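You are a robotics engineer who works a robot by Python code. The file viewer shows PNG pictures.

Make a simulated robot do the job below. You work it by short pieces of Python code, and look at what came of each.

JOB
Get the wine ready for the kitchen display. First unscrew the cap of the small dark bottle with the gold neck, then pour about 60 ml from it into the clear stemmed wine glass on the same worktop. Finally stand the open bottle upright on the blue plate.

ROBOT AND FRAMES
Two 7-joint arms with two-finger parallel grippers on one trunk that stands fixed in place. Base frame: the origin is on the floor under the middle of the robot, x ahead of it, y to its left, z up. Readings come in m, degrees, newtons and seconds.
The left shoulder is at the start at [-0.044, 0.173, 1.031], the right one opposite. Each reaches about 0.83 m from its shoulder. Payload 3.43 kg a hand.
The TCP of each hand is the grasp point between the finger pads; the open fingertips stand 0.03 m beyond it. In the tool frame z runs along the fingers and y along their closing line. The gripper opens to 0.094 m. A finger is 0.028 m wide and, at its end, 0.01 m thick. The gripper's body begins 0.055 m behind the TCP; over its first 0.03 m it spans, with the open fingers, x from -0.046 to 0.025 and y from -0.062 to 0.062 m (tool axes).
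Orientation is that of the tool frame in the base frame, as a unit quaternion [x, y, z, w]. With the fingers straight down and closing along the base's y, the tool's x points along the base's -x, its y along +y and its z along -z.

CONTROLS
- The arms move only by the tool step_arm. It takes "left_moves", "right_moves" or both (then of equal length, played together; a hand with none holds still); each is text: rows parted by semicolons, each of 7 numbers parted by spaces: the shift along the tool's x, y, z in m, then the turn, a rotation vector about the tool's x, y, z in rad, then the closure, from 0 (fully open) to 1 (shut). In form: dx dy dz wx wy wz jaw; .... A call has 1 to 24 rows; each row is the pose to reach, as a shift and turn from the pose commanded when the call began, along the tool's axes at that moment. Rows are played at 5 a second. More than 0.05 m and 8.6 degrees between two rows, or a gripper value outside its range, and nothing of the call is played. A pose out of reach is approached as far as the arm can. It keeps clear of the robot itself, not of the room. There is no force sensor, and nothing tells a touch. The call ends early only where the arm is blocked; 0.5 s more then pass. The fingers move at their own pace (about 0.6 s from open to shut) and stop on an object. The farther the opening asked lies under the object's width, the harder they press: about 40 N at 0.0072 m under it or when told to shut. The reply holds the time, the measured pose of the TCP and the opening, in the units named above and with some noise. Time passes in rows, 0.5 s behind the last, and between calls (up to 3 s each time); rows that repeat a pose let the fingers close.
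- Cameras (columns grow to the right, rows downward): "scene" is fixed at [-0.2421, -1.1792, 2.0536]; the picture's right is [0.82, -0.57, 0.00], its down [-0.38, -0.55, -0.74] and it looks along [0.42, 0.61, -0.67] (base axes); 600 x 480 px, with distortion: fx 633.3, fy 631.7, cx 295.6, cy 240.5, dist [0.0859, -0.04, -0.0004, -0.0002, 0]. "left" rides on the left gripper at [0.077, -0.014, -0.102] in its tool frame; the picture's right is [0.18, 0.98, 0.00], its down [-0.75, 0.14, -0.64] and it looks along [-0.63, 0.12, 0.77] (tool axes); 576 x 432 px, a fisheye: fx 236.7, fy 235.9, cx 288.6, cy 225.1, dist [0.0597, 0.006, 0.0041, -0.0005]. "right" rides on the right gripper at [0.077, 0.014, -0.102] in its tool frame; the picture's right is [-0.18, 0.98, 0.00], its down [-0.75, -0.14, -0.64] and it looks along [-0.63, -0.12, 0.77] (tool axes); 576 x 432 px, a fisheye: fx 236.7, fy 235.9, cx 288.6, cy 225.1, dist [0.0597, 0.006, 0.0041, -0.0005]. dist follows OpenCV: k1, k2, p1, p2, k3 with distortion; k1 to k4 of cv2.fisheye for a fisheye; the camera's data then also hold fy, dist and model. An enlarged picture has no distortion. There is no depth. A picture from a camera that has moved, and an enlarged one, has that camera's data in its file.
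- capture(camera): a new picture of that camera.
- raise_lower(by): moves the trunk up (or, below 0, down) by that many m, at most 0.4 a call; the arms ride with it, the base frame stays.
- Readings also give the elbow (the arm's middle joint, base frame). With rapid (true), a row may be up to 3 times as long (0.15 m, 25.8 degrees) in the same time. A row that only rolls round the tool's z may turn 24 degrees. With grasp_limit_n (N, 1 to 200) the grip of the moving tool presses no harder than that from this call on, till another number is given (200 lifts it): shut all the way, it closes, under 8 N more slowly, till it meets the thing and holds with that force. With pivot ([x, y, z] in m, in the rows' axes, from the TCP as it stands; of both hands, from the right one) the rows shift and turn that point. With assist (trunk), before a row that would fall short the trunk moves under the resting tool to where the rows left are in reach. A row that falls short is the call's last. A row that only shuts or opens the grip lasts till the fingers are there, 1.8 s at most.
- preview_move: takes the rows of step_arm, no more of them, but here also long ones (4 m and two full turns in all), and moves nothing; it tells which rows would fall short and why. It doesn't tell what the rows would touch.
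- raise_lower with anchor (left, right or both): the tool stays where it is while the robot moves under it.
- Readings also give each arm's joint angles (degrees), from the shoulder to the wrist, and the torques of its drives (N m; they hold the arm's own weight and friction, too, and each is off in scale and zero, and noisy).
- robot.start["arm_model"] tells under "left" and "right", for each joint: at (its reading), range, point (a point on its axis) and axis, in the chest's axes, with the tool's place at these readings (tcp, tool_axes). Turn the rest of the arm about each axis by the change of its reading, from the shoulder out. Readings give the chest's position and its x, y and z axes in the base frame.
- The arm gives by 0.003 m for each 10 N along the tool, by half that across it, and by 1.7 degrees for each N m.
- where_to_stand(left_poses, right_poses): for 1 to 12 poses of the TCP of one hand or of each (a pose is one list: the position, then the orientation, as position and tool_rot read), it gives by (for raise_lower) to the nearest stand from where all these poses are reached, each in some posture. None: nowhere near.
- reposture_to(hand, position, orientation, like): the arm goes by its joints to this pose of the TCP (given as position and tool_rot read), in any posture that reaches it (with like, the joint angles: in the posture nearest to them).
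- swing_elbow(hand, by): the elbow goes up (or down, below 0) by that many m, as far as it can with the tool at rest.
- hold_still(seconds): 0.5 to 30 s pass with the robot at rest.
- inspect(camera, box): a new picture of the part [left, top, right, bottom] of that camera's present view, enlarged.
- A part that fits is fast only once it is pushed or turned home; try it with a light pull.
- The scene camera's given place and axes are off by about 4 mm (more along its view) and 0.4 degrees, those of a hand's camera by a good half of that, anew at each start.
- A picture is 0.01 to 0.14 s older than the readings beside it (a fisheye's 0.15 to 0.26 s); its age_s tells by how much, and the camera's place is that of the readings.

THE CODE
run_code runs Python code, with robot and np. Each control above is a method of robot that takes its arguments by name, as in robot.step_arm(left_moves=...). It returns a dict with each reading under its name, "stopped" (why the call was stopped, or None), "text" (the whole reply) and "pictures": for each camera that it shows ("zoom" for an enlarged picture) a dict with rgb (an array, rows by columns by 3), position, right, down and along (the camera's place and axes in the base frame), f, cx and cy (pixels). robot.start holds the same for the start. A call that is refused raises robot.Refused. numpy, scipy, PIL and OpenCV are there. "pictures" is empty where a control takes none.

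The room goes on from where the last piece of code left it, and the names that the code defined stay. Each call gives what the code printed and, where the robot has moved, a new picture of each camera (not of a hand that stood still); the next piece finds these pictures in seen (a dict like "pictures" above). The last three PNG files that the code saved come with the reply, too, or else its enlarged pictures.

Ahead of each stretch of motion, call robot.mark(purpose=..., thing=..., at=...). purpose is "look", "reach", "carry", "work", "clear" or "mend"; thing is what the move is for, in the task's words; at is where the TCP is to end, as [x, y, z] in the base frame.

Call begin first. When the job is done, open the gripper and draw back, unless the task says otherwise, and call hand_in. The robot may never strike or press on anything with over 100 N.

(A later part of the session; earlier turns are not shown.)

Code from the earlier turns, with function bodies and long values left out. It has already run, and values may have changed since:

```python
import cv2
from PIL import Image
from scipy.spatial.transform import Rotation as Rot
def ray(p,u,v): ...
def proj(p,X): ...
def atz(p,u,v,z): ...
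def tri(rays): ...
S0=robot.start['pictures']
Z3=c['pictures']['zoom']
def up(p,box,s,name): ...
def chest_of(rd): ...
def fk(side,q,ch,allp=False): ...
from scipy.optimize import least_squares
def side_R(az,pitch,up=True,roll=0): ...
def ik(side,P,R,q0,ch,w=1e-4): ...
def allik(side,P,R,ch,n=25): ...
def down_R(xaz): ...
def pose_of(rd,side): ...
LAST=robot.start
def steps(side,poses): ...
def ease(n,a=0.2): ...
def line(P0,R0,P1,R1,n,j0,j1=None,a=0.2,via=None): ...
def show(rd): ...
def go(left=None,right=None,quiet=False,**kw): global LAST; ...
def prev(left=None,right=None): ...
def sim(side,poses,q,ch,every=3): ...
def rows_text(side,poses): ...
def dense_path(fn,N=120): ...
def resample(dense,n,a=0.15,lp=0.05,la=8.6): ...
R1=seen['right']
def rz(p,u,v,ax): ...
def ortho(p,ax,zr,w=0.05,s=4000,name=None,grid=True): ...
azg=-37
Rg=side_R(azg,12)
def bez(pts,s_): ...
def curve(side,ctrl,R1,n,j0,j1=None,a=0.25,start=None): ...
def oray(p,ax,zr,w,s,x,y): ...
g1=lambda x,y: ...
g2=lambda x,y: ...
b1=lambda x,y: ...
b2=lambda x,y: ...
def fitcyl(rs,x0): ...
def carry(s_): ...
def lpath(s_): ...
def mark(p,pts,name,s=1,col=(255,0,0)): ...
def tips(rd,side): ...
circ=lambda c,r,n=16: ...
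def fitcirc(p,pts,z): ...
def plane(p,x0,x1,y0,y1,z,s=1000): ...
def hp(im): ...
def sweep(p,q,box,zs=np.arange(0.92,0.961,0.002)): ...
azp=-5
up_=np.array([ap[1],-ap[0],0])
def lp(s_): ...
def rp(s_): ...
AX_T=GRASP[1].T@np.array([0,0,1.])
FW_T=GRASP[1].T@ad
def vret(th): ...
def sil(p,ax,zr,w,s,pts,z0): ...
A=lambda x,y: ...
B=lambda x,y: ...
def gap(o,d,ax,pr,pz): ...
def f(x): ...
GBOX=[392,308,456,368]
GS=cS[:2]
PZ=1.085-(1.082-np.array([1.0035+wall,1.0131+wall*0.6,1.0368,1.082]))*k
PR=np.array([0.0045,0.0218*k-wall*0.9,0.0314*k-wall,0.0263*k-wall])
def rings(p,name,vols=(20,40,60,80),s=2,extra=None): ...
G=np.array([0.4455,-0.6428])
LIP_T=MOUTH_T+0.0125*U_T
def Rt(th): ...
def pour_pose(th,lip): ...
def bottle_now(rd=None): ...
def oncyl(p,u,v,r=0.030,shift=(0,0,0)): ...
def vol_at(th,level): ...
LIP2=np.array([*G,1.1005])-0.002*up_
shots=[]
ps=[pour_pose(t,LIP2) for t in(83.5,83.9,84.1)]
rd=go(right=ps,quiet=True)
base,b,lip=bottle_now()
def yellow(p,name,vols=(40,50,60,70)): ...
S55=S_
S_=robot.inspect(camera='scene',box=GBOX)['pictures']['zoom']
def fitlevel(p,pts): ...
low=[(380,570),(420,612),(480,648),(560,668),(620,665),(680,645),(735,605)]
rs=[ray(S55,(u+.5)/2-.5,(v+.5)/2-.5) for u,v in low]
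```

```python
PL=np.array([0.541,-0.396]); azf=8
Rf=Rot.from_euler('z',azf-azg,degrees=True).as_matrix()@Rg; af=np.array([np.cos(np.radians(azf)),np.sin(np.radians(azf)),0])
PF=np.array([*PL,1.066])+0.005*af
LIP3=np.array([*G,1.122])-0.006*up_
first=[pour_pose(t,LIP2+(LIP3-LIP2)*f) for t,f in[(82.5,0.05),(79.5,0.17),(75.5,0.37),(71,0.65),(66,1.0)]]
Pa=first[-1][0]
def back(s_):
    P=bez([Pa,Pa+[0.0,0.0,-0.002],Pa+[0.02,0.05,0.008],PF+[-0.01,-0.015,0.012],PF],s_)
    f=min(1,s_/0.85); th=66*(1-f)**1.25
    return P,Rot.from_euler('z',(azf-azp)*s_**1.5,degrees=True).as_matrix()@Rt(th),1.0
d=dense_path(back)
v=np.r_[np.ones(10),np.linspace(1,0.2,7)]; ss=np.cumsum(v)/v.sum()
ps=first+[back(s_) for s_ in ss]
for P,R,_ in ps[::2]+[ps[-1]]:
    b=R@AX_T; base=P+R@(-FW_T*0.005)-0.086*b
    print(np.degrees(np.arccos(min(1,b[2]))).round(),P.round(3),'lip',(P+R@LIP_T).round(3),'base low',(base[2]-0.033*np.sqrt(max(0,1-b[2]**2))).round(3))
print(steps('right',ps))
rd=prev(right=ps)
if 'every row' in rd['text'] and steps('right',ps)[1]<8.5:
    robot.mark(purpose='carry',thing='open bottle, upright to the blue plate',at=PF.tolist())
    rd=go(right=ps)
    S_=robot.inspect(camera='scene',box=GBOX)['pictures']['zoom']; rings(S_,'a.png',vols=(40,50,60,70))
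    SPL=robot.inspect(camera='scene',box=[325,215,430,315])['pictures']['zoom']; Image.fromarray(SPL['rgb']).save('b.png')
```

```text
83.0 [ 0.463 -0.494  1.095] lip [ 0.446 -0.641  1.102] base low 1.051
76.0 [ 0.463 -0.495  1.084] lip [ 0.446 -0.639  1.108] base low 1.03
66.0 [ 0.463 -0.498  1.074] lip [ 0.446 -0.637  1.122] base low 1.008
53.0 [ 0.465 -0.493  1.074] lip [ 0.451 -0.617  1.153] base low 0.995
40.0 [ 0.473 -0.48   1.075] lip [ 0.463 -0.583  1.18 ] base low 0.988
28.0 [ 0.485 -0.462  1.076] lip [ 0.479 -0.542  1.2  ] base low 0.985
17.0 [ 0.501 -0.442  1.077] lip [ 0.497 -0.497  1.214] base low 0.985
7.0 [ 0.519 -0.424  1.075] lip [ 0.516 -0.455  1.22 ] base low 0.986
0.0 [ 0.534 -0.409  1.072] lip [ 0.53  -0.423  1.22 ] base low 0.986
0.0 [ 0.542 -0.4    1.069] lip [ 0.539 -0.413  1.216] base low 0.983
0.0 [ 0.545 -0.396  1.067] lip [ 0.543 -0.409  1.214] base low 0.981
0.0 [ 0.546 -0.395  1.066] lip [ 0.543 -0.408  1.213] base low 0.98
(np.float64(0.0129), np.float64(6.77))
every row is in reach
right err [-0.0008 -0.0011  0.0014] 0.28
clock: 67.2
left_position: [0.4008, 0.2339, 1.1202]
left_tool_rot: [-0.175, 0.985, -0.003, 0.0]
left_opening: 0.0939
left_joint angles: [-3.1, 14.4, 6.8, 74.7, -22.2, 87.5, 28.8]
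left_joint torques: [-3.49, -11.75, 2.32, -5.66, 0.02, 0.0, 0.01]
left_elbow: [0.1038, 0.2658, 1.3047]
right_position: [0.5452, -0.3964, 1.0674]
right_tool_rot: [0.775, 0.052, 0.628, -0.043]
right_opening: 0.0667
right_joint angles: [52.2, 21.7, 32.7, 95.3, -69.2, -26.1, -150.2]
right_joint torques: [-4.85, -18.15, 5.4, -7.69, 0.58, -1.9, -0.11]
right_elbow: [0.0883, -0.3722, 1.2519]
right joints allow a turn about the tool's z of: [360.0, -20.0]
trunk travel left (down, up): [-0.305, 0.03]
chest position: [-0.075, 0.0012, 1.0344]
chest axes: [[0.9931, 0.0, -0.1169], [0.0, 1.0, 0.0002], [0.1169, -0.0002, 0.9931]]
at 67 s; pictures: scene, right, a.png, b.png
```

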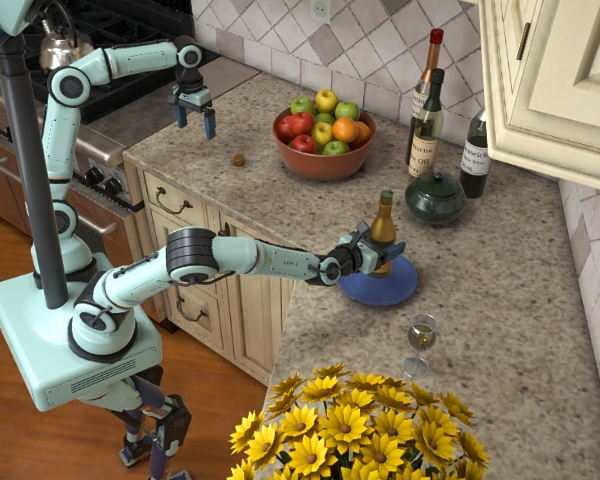

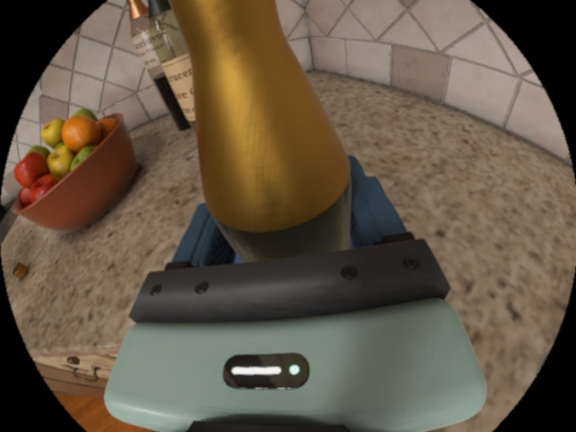

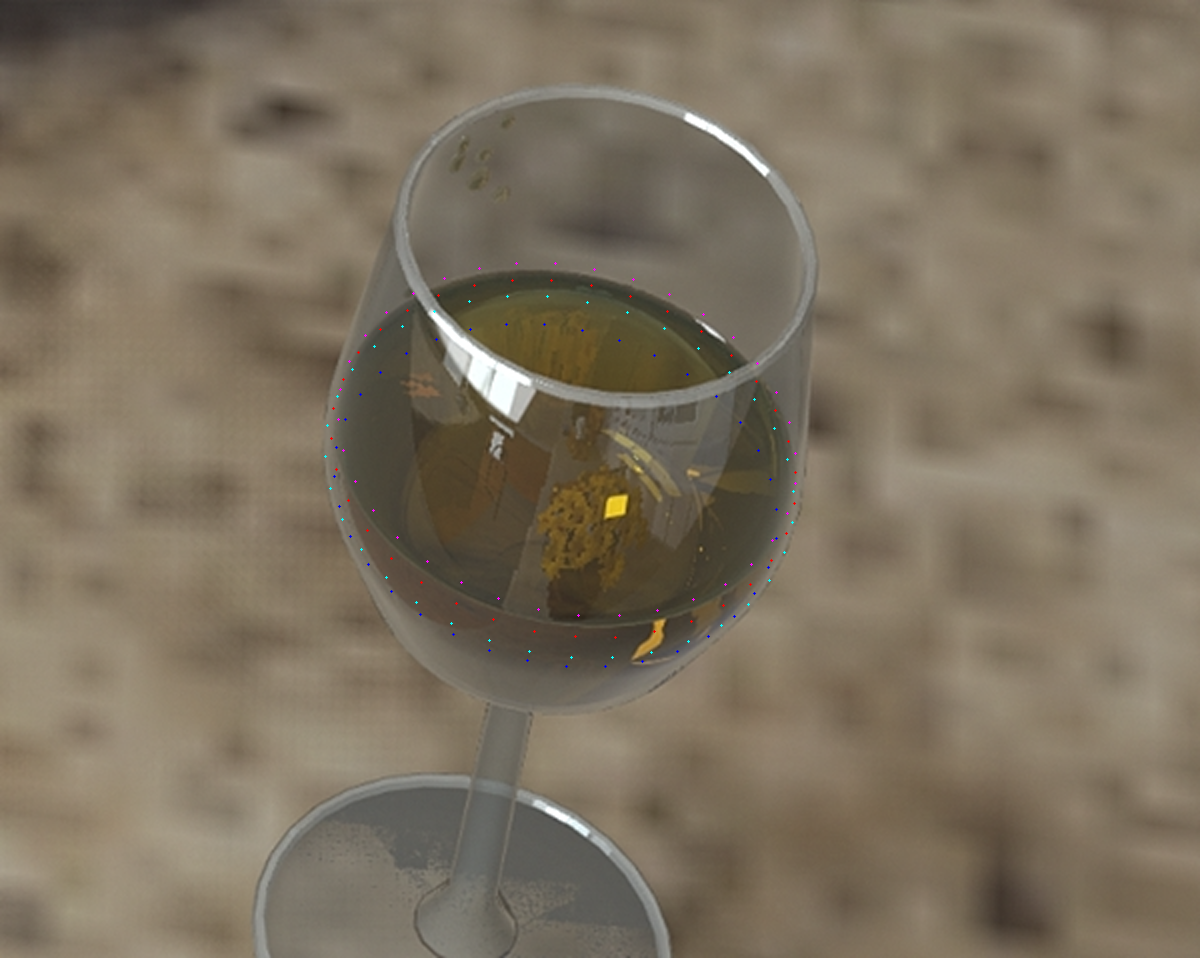

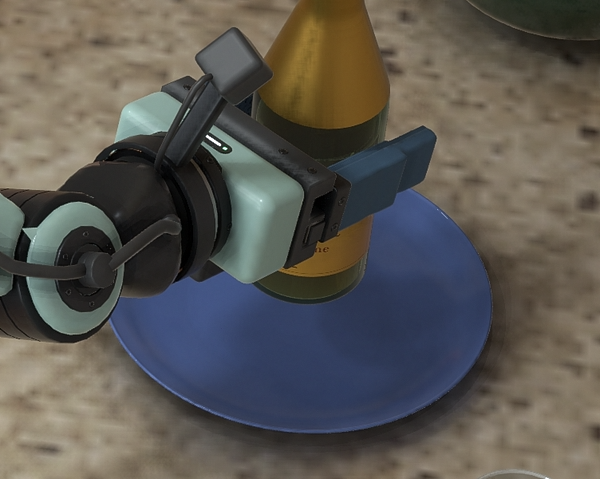

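```python
def blue_contour(p):
    im=p['rgb'].astype(np.float32); m=((im[...,2]-im[...,0])>25).astype(np.uint8)
    m=cv2.morphologyEx(m,cv2.MORPH_OPEN,np.ones((3,3),np.uint8))
    return m
def contour_near(p,X):
    m=blue_contour(p); n,lab=cv2.connectedComponents(m); u,v=proj(p,X)[0]
    mm=(lab==lab[int(v),int(u)]).astype(np.uint8)
    c=max(cv2.findContours(mm,cv2.RETR_EXTERNAL,cv2.CHAIN_APPROX_NONE)[0],key=len)[:,0]
    return c[::max(1,len(c)//40)]
X0=np.array([0.541,-0.396,0.955])
views=[(p,[ray(p,u,v) for u,v in contour_near(p,X0)]) for p in (Z3,S0['left'],R1)]
def f(x,use):
    return np.concatenate([[1000*(np.hypot(*((o+d*(x[2]-o[2])/d[2])[:2]-x[:2]))-x[3]) for o,d in views[i][1]] for i in use])
for use in([0,1,2],[0,1],[0,2],[1,2]):
    s_=least_squares(f,[*X0,0.1],args=(use,),loss='soft_l1',x_scale=0.001); print(use,s_.x.round(4),np.abs(s_.fun).mean().round(1))
im=plane(Z3,0.41,0.66,-0.52,-0.27,0.958,3000).astype(np.float32)
g=cv2.GaussianBlur(im[...,2],(0,0),2); c=np.median(g[300:450,300:450]); Image.fromarray(np.clip((g-c)*7+128,0,255).astype(np.uint8)).save('a.png')
Pm,Rm=pose_of(LAST,'right'); print(Rm@AX_T)
```

```text
[0, 1, 2] [ 0.541  -0.3965  0.9625  0.0966] 2.3
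[0, 1] [ 0.5383 -0.3936  0.9645  0.0969] 1.8
[0, 2] [ 0.537  -0.3965  0.9649  0.0976] 2.8
[1, 2] [ 0.543  -0.3977  0.9615  0.0964] 1.2
[ 0.0028 -0.0012  1.    ]
at 67 s; pictures: a.png
```

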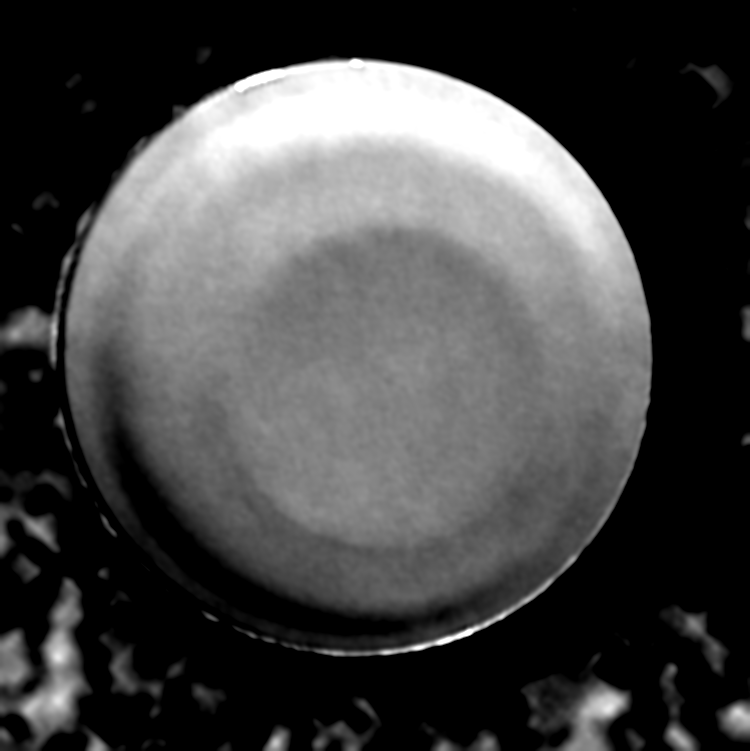

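```python
PD=np.array([PF[0]+0.001,PF[1],1.0308])
ps=[(PF+(PD-PF)*f,Rf,1.0) for f in(0.14,0.38,0.62,0.8,0.91,0.97,1.0)]
robot.mark(purpose='carry',thing='open bottle, down on the blue plate',at=PD.tolist())
rd=go(right=ps)
SPL=robot.inspect(camera='scene',box=[335,225,420,310])['pictures']['zoom']
```

```text
right err [-0.0008 -0.0014  0.0032] 0.22
clock: 68.8
left_position: [0.4008, 0.234, 1.1202]
left_tool_rot: [-0.175, 0.985, -0.003, 0.0]
left_opening: 0.0939
left_joint angles: [-3.1, 14.4, 6.8, 74.7, -22.2, 87.5, 28.8]
left_joint torques: [-3.48, -11.82, 2.38, -5.39, 0.03, -0.02, 0.01]
left_elbow: [0.0994, 0.2701, 1.3038]
right_position: [0.5462, -0.3967, 1.034]
right_tool_rot: [0.775, 0.053, 0.629, -0.043]
right_opening: 0.0667
right_joint angles: [50.9, 25.3, 30.4, 96.3, -63.9, -28.8, -158.0]
right_joint torques: [-4.48, -17.51, 4.82, -6.27, 0.24, -1.6, 0.0]
right_elbow: [0.0996, -0.3783, 1.2356]
right joints allow a turn about the tool's z of: [360.0, -20.0]
trunk travel left (down, up): [-0.305, 0.03]
chest position: [-0.0751, 0.0012, 1.0344]
chest axes: [[0.9932, 0.0, -0.1168], [0.0, 1.0, 0.0002], [0.1168, -0.0002, 0.9932]]
at 69 s; pictures: scene, right, 104_zoom.png
```

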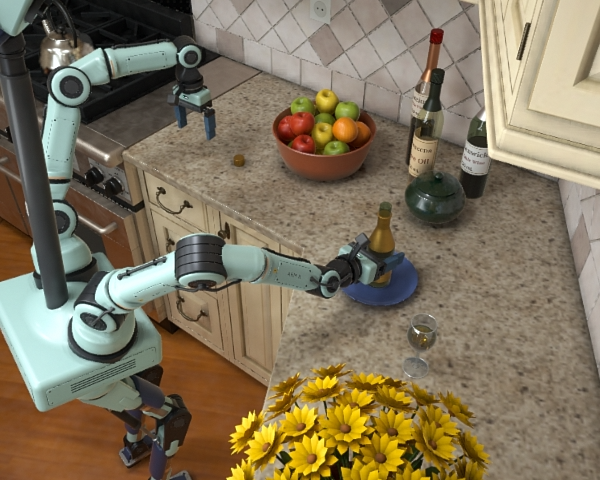

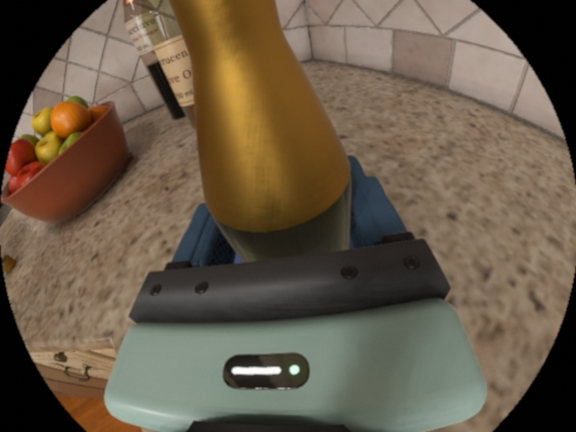

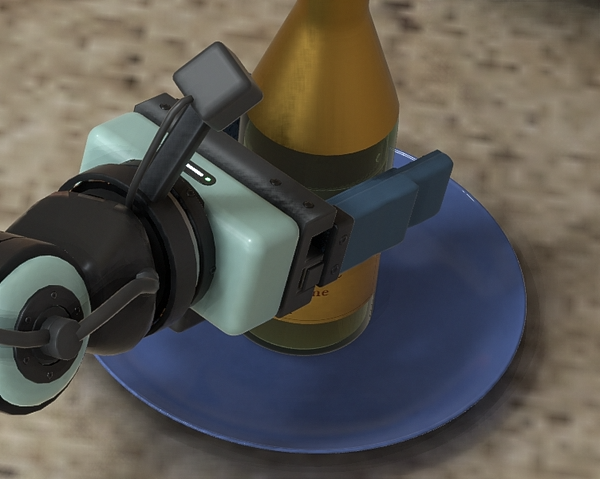

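```python
PE=PD-0.15*af+[0,0,0.07]
ps=[(PD+[0,0,0.001],Rf,0.0)]
ps2=curve('right',[PD-0.07*af+[0,0,0.005],PD-0.12*af+[0,0,0.03],PE],Rf,10,0.0,a=0.35,start=(ps[0][0],Rf))
rd=prev(right=ps+ps2)
robot.mark(purpose='clear',thing='open bottle on the blue plate',at=PE.tolist())
rd=go(right=[(PD,Rf,0.0)],quiet=True); show(rd)
if rd['right_opening']>0.088:
    rd=go(right=ps2)
    F1=robot.inspect(camera='scene',box=[310,190,470,390])['pictures']['zoom']
    F2=robot.inspect(camera='right',box=[190,20,400,250])['pictures']['zoom']
    F3=robot.inspect(camera='scene',box=[375,300,475,390])['pictures']['zoom']
```

```text
every row is in reach
clock 70.1 | stopped None | left_position [0.3997, 0.2352, 1.1194] | left_opening 0.0939 | left_joint angles [-3.1, 14.4, 6.8, 74.7, -22.2, 87.5, 28.8] | left_joint torques [-3.49, -11.7, 2.37, -5.72, 0.03, 0.01, 0.01] | left_elbow [0.1, 0.2713, 1.3032] | right_position [0.5469, -0.3952, 1.0321] | right_opening 0.0943 | right_joint angles [50.9, 25.6, 30.3, 96.3, -63.7, -28.8, -158.3] | right_joint torques [-3.74, -15.53, 3.84, -5.22, 0.3, -1.22, -0.12] | right_elbow [0.1019, -0.3822, 1.2359] | chest position [-0.0753, 0.0014, 1.0343] | 
right err [-0.0004 -0.0016 -0.0005] 0.14
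clock: 72.5
left_position: [0.3996, 0.2352, 1.1194]
left_tool_rot: [-0.175, 0.985, -0.003, 0.0]
left_opening: 0.0939
left_joint angles: [-3.1, 14.4, 6.8, 74.7, -22.2, 87.5, 28.8]
left_joint torques: [-3.54, -11.78, 2.37, -5.65, 0.03, 0.0, 0.01]
left_elbow: [0.1, 0.2713, 1.3032]
right_position: [0.398, -0.4178, 1.1003]
right_tool_rot: [0.775, 0.053, 0.628, -0.044]
right_opening: 0.0943
right_joint angles: [65.5, -2.0, 22.8, 118.0, -76.4, -49.6, -138.7]
right_joint torques: [-1.74, -11.44, 1.0, -5.88, 0.51, -1.02, -0.03]
right_elbow: [0.0107, -0.2979, 1.3256]
right joints allow a turn about the tool's z of: [310.0, -30.0]
trunk travel left (down, up): [-0.305, 0.03]
chest position: [-0.0754, 0.0014, 1.0343]
chest axes: [[0.9932, 0.0, -0.1166], [0.0, 1.0, 0.0], [0.1166, 0.0, 0.9932]]
at 72 s; pictures: scene, right, 109_zoom.png, 110_zoom.png, 111_zoom.png
```

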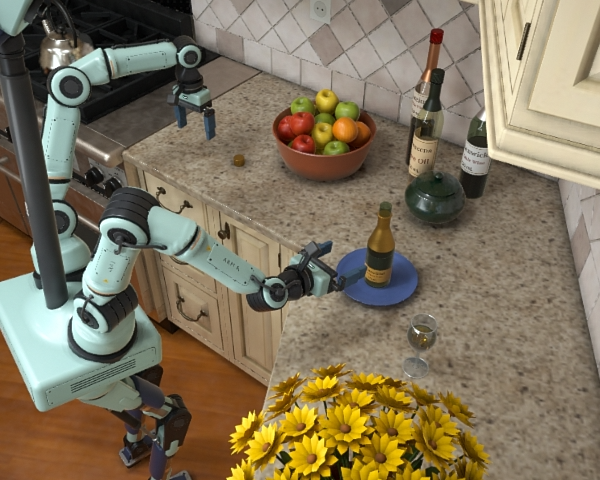

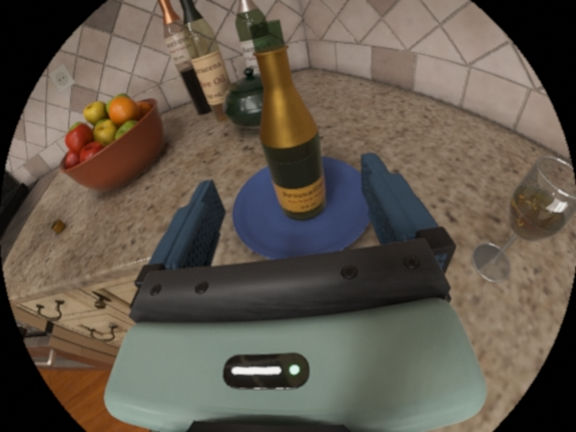

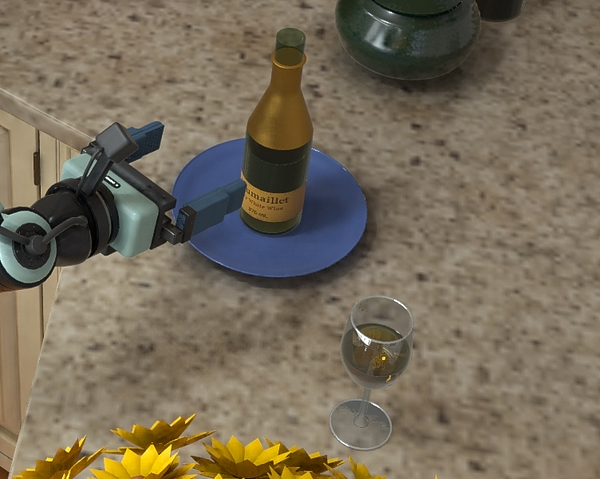

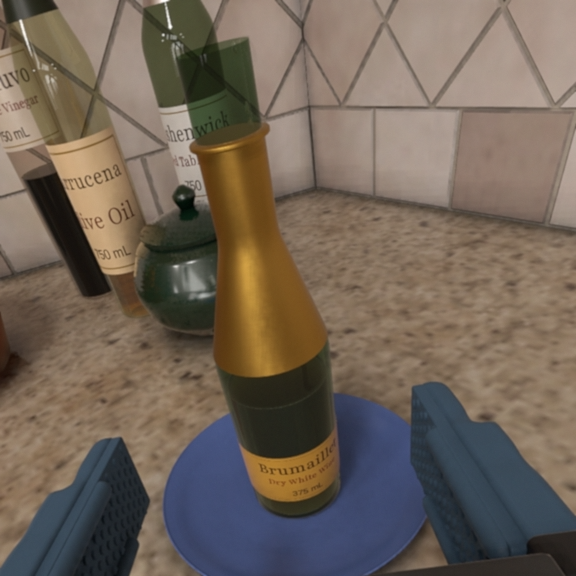

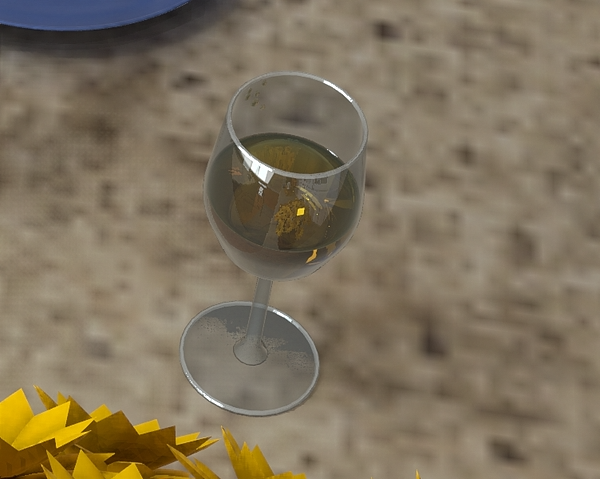

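```python
F4=robot.inspect(camera='right',box=[255,125,345,225])['pictures']['zoom']
BP=np.array([0.5412,-0.3975])
im=ortho(F4,BP,(0.90,1.09),0.045,5000,None,False)
Image.fromarray(np.clip(im.astype(float)*2.5,0,255).astype(np.uint8)).save('a.png')
g=im[:,205:245].astype(float).mean((1,2)); 
o=np.array(F4['position']); D=np.linalg.norm(BP-o[:2]); print(o,D)
dg=g-cv2.GaussianBlur(g[:,None],(0,0),6)[:,0]
for v in np.argsort(-np.abs(dg[180:420]))[:8]+180:
    zp=1.09-v/5000; print(v,round(dg[v],1),'z on inner wall',round(o[2]+(zp-o[2])*(D-0.030)/D,4))
```

```text
[ 0.3173 -0.4432  1.1962] 0.22851630138788784
204 30.3 z on inner wall 1.0685
208 -29.7 z on inner wall 1.0678
203 26.2 z on inner wall 1.0687
207 -25.4 z on inner wall 1.068
209 -23.7 z on inner wall 1.0676
205 21.2 z on inner wall 1.0683
202 20.0 z on inner wall 1.0688
210 -18.5 z on inner wall 1.0675
at 72 s; pictures: a.png
```

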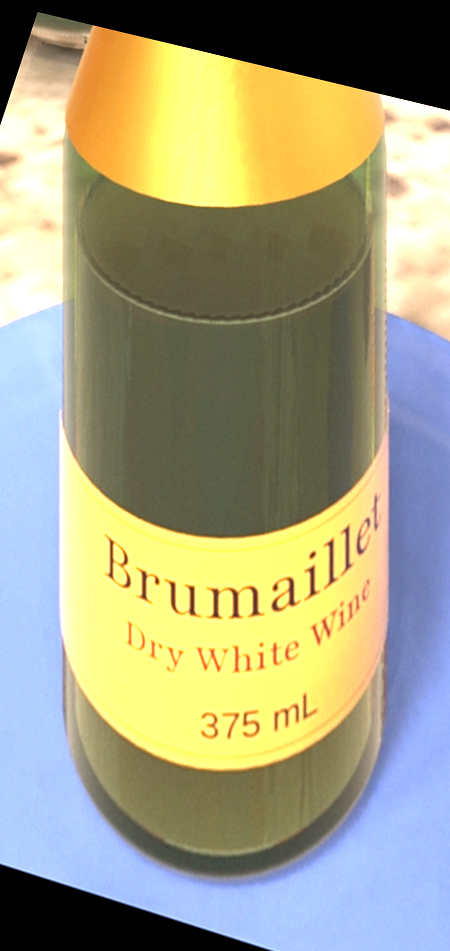

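Request:
hand_in()

```text
Handed in.
```

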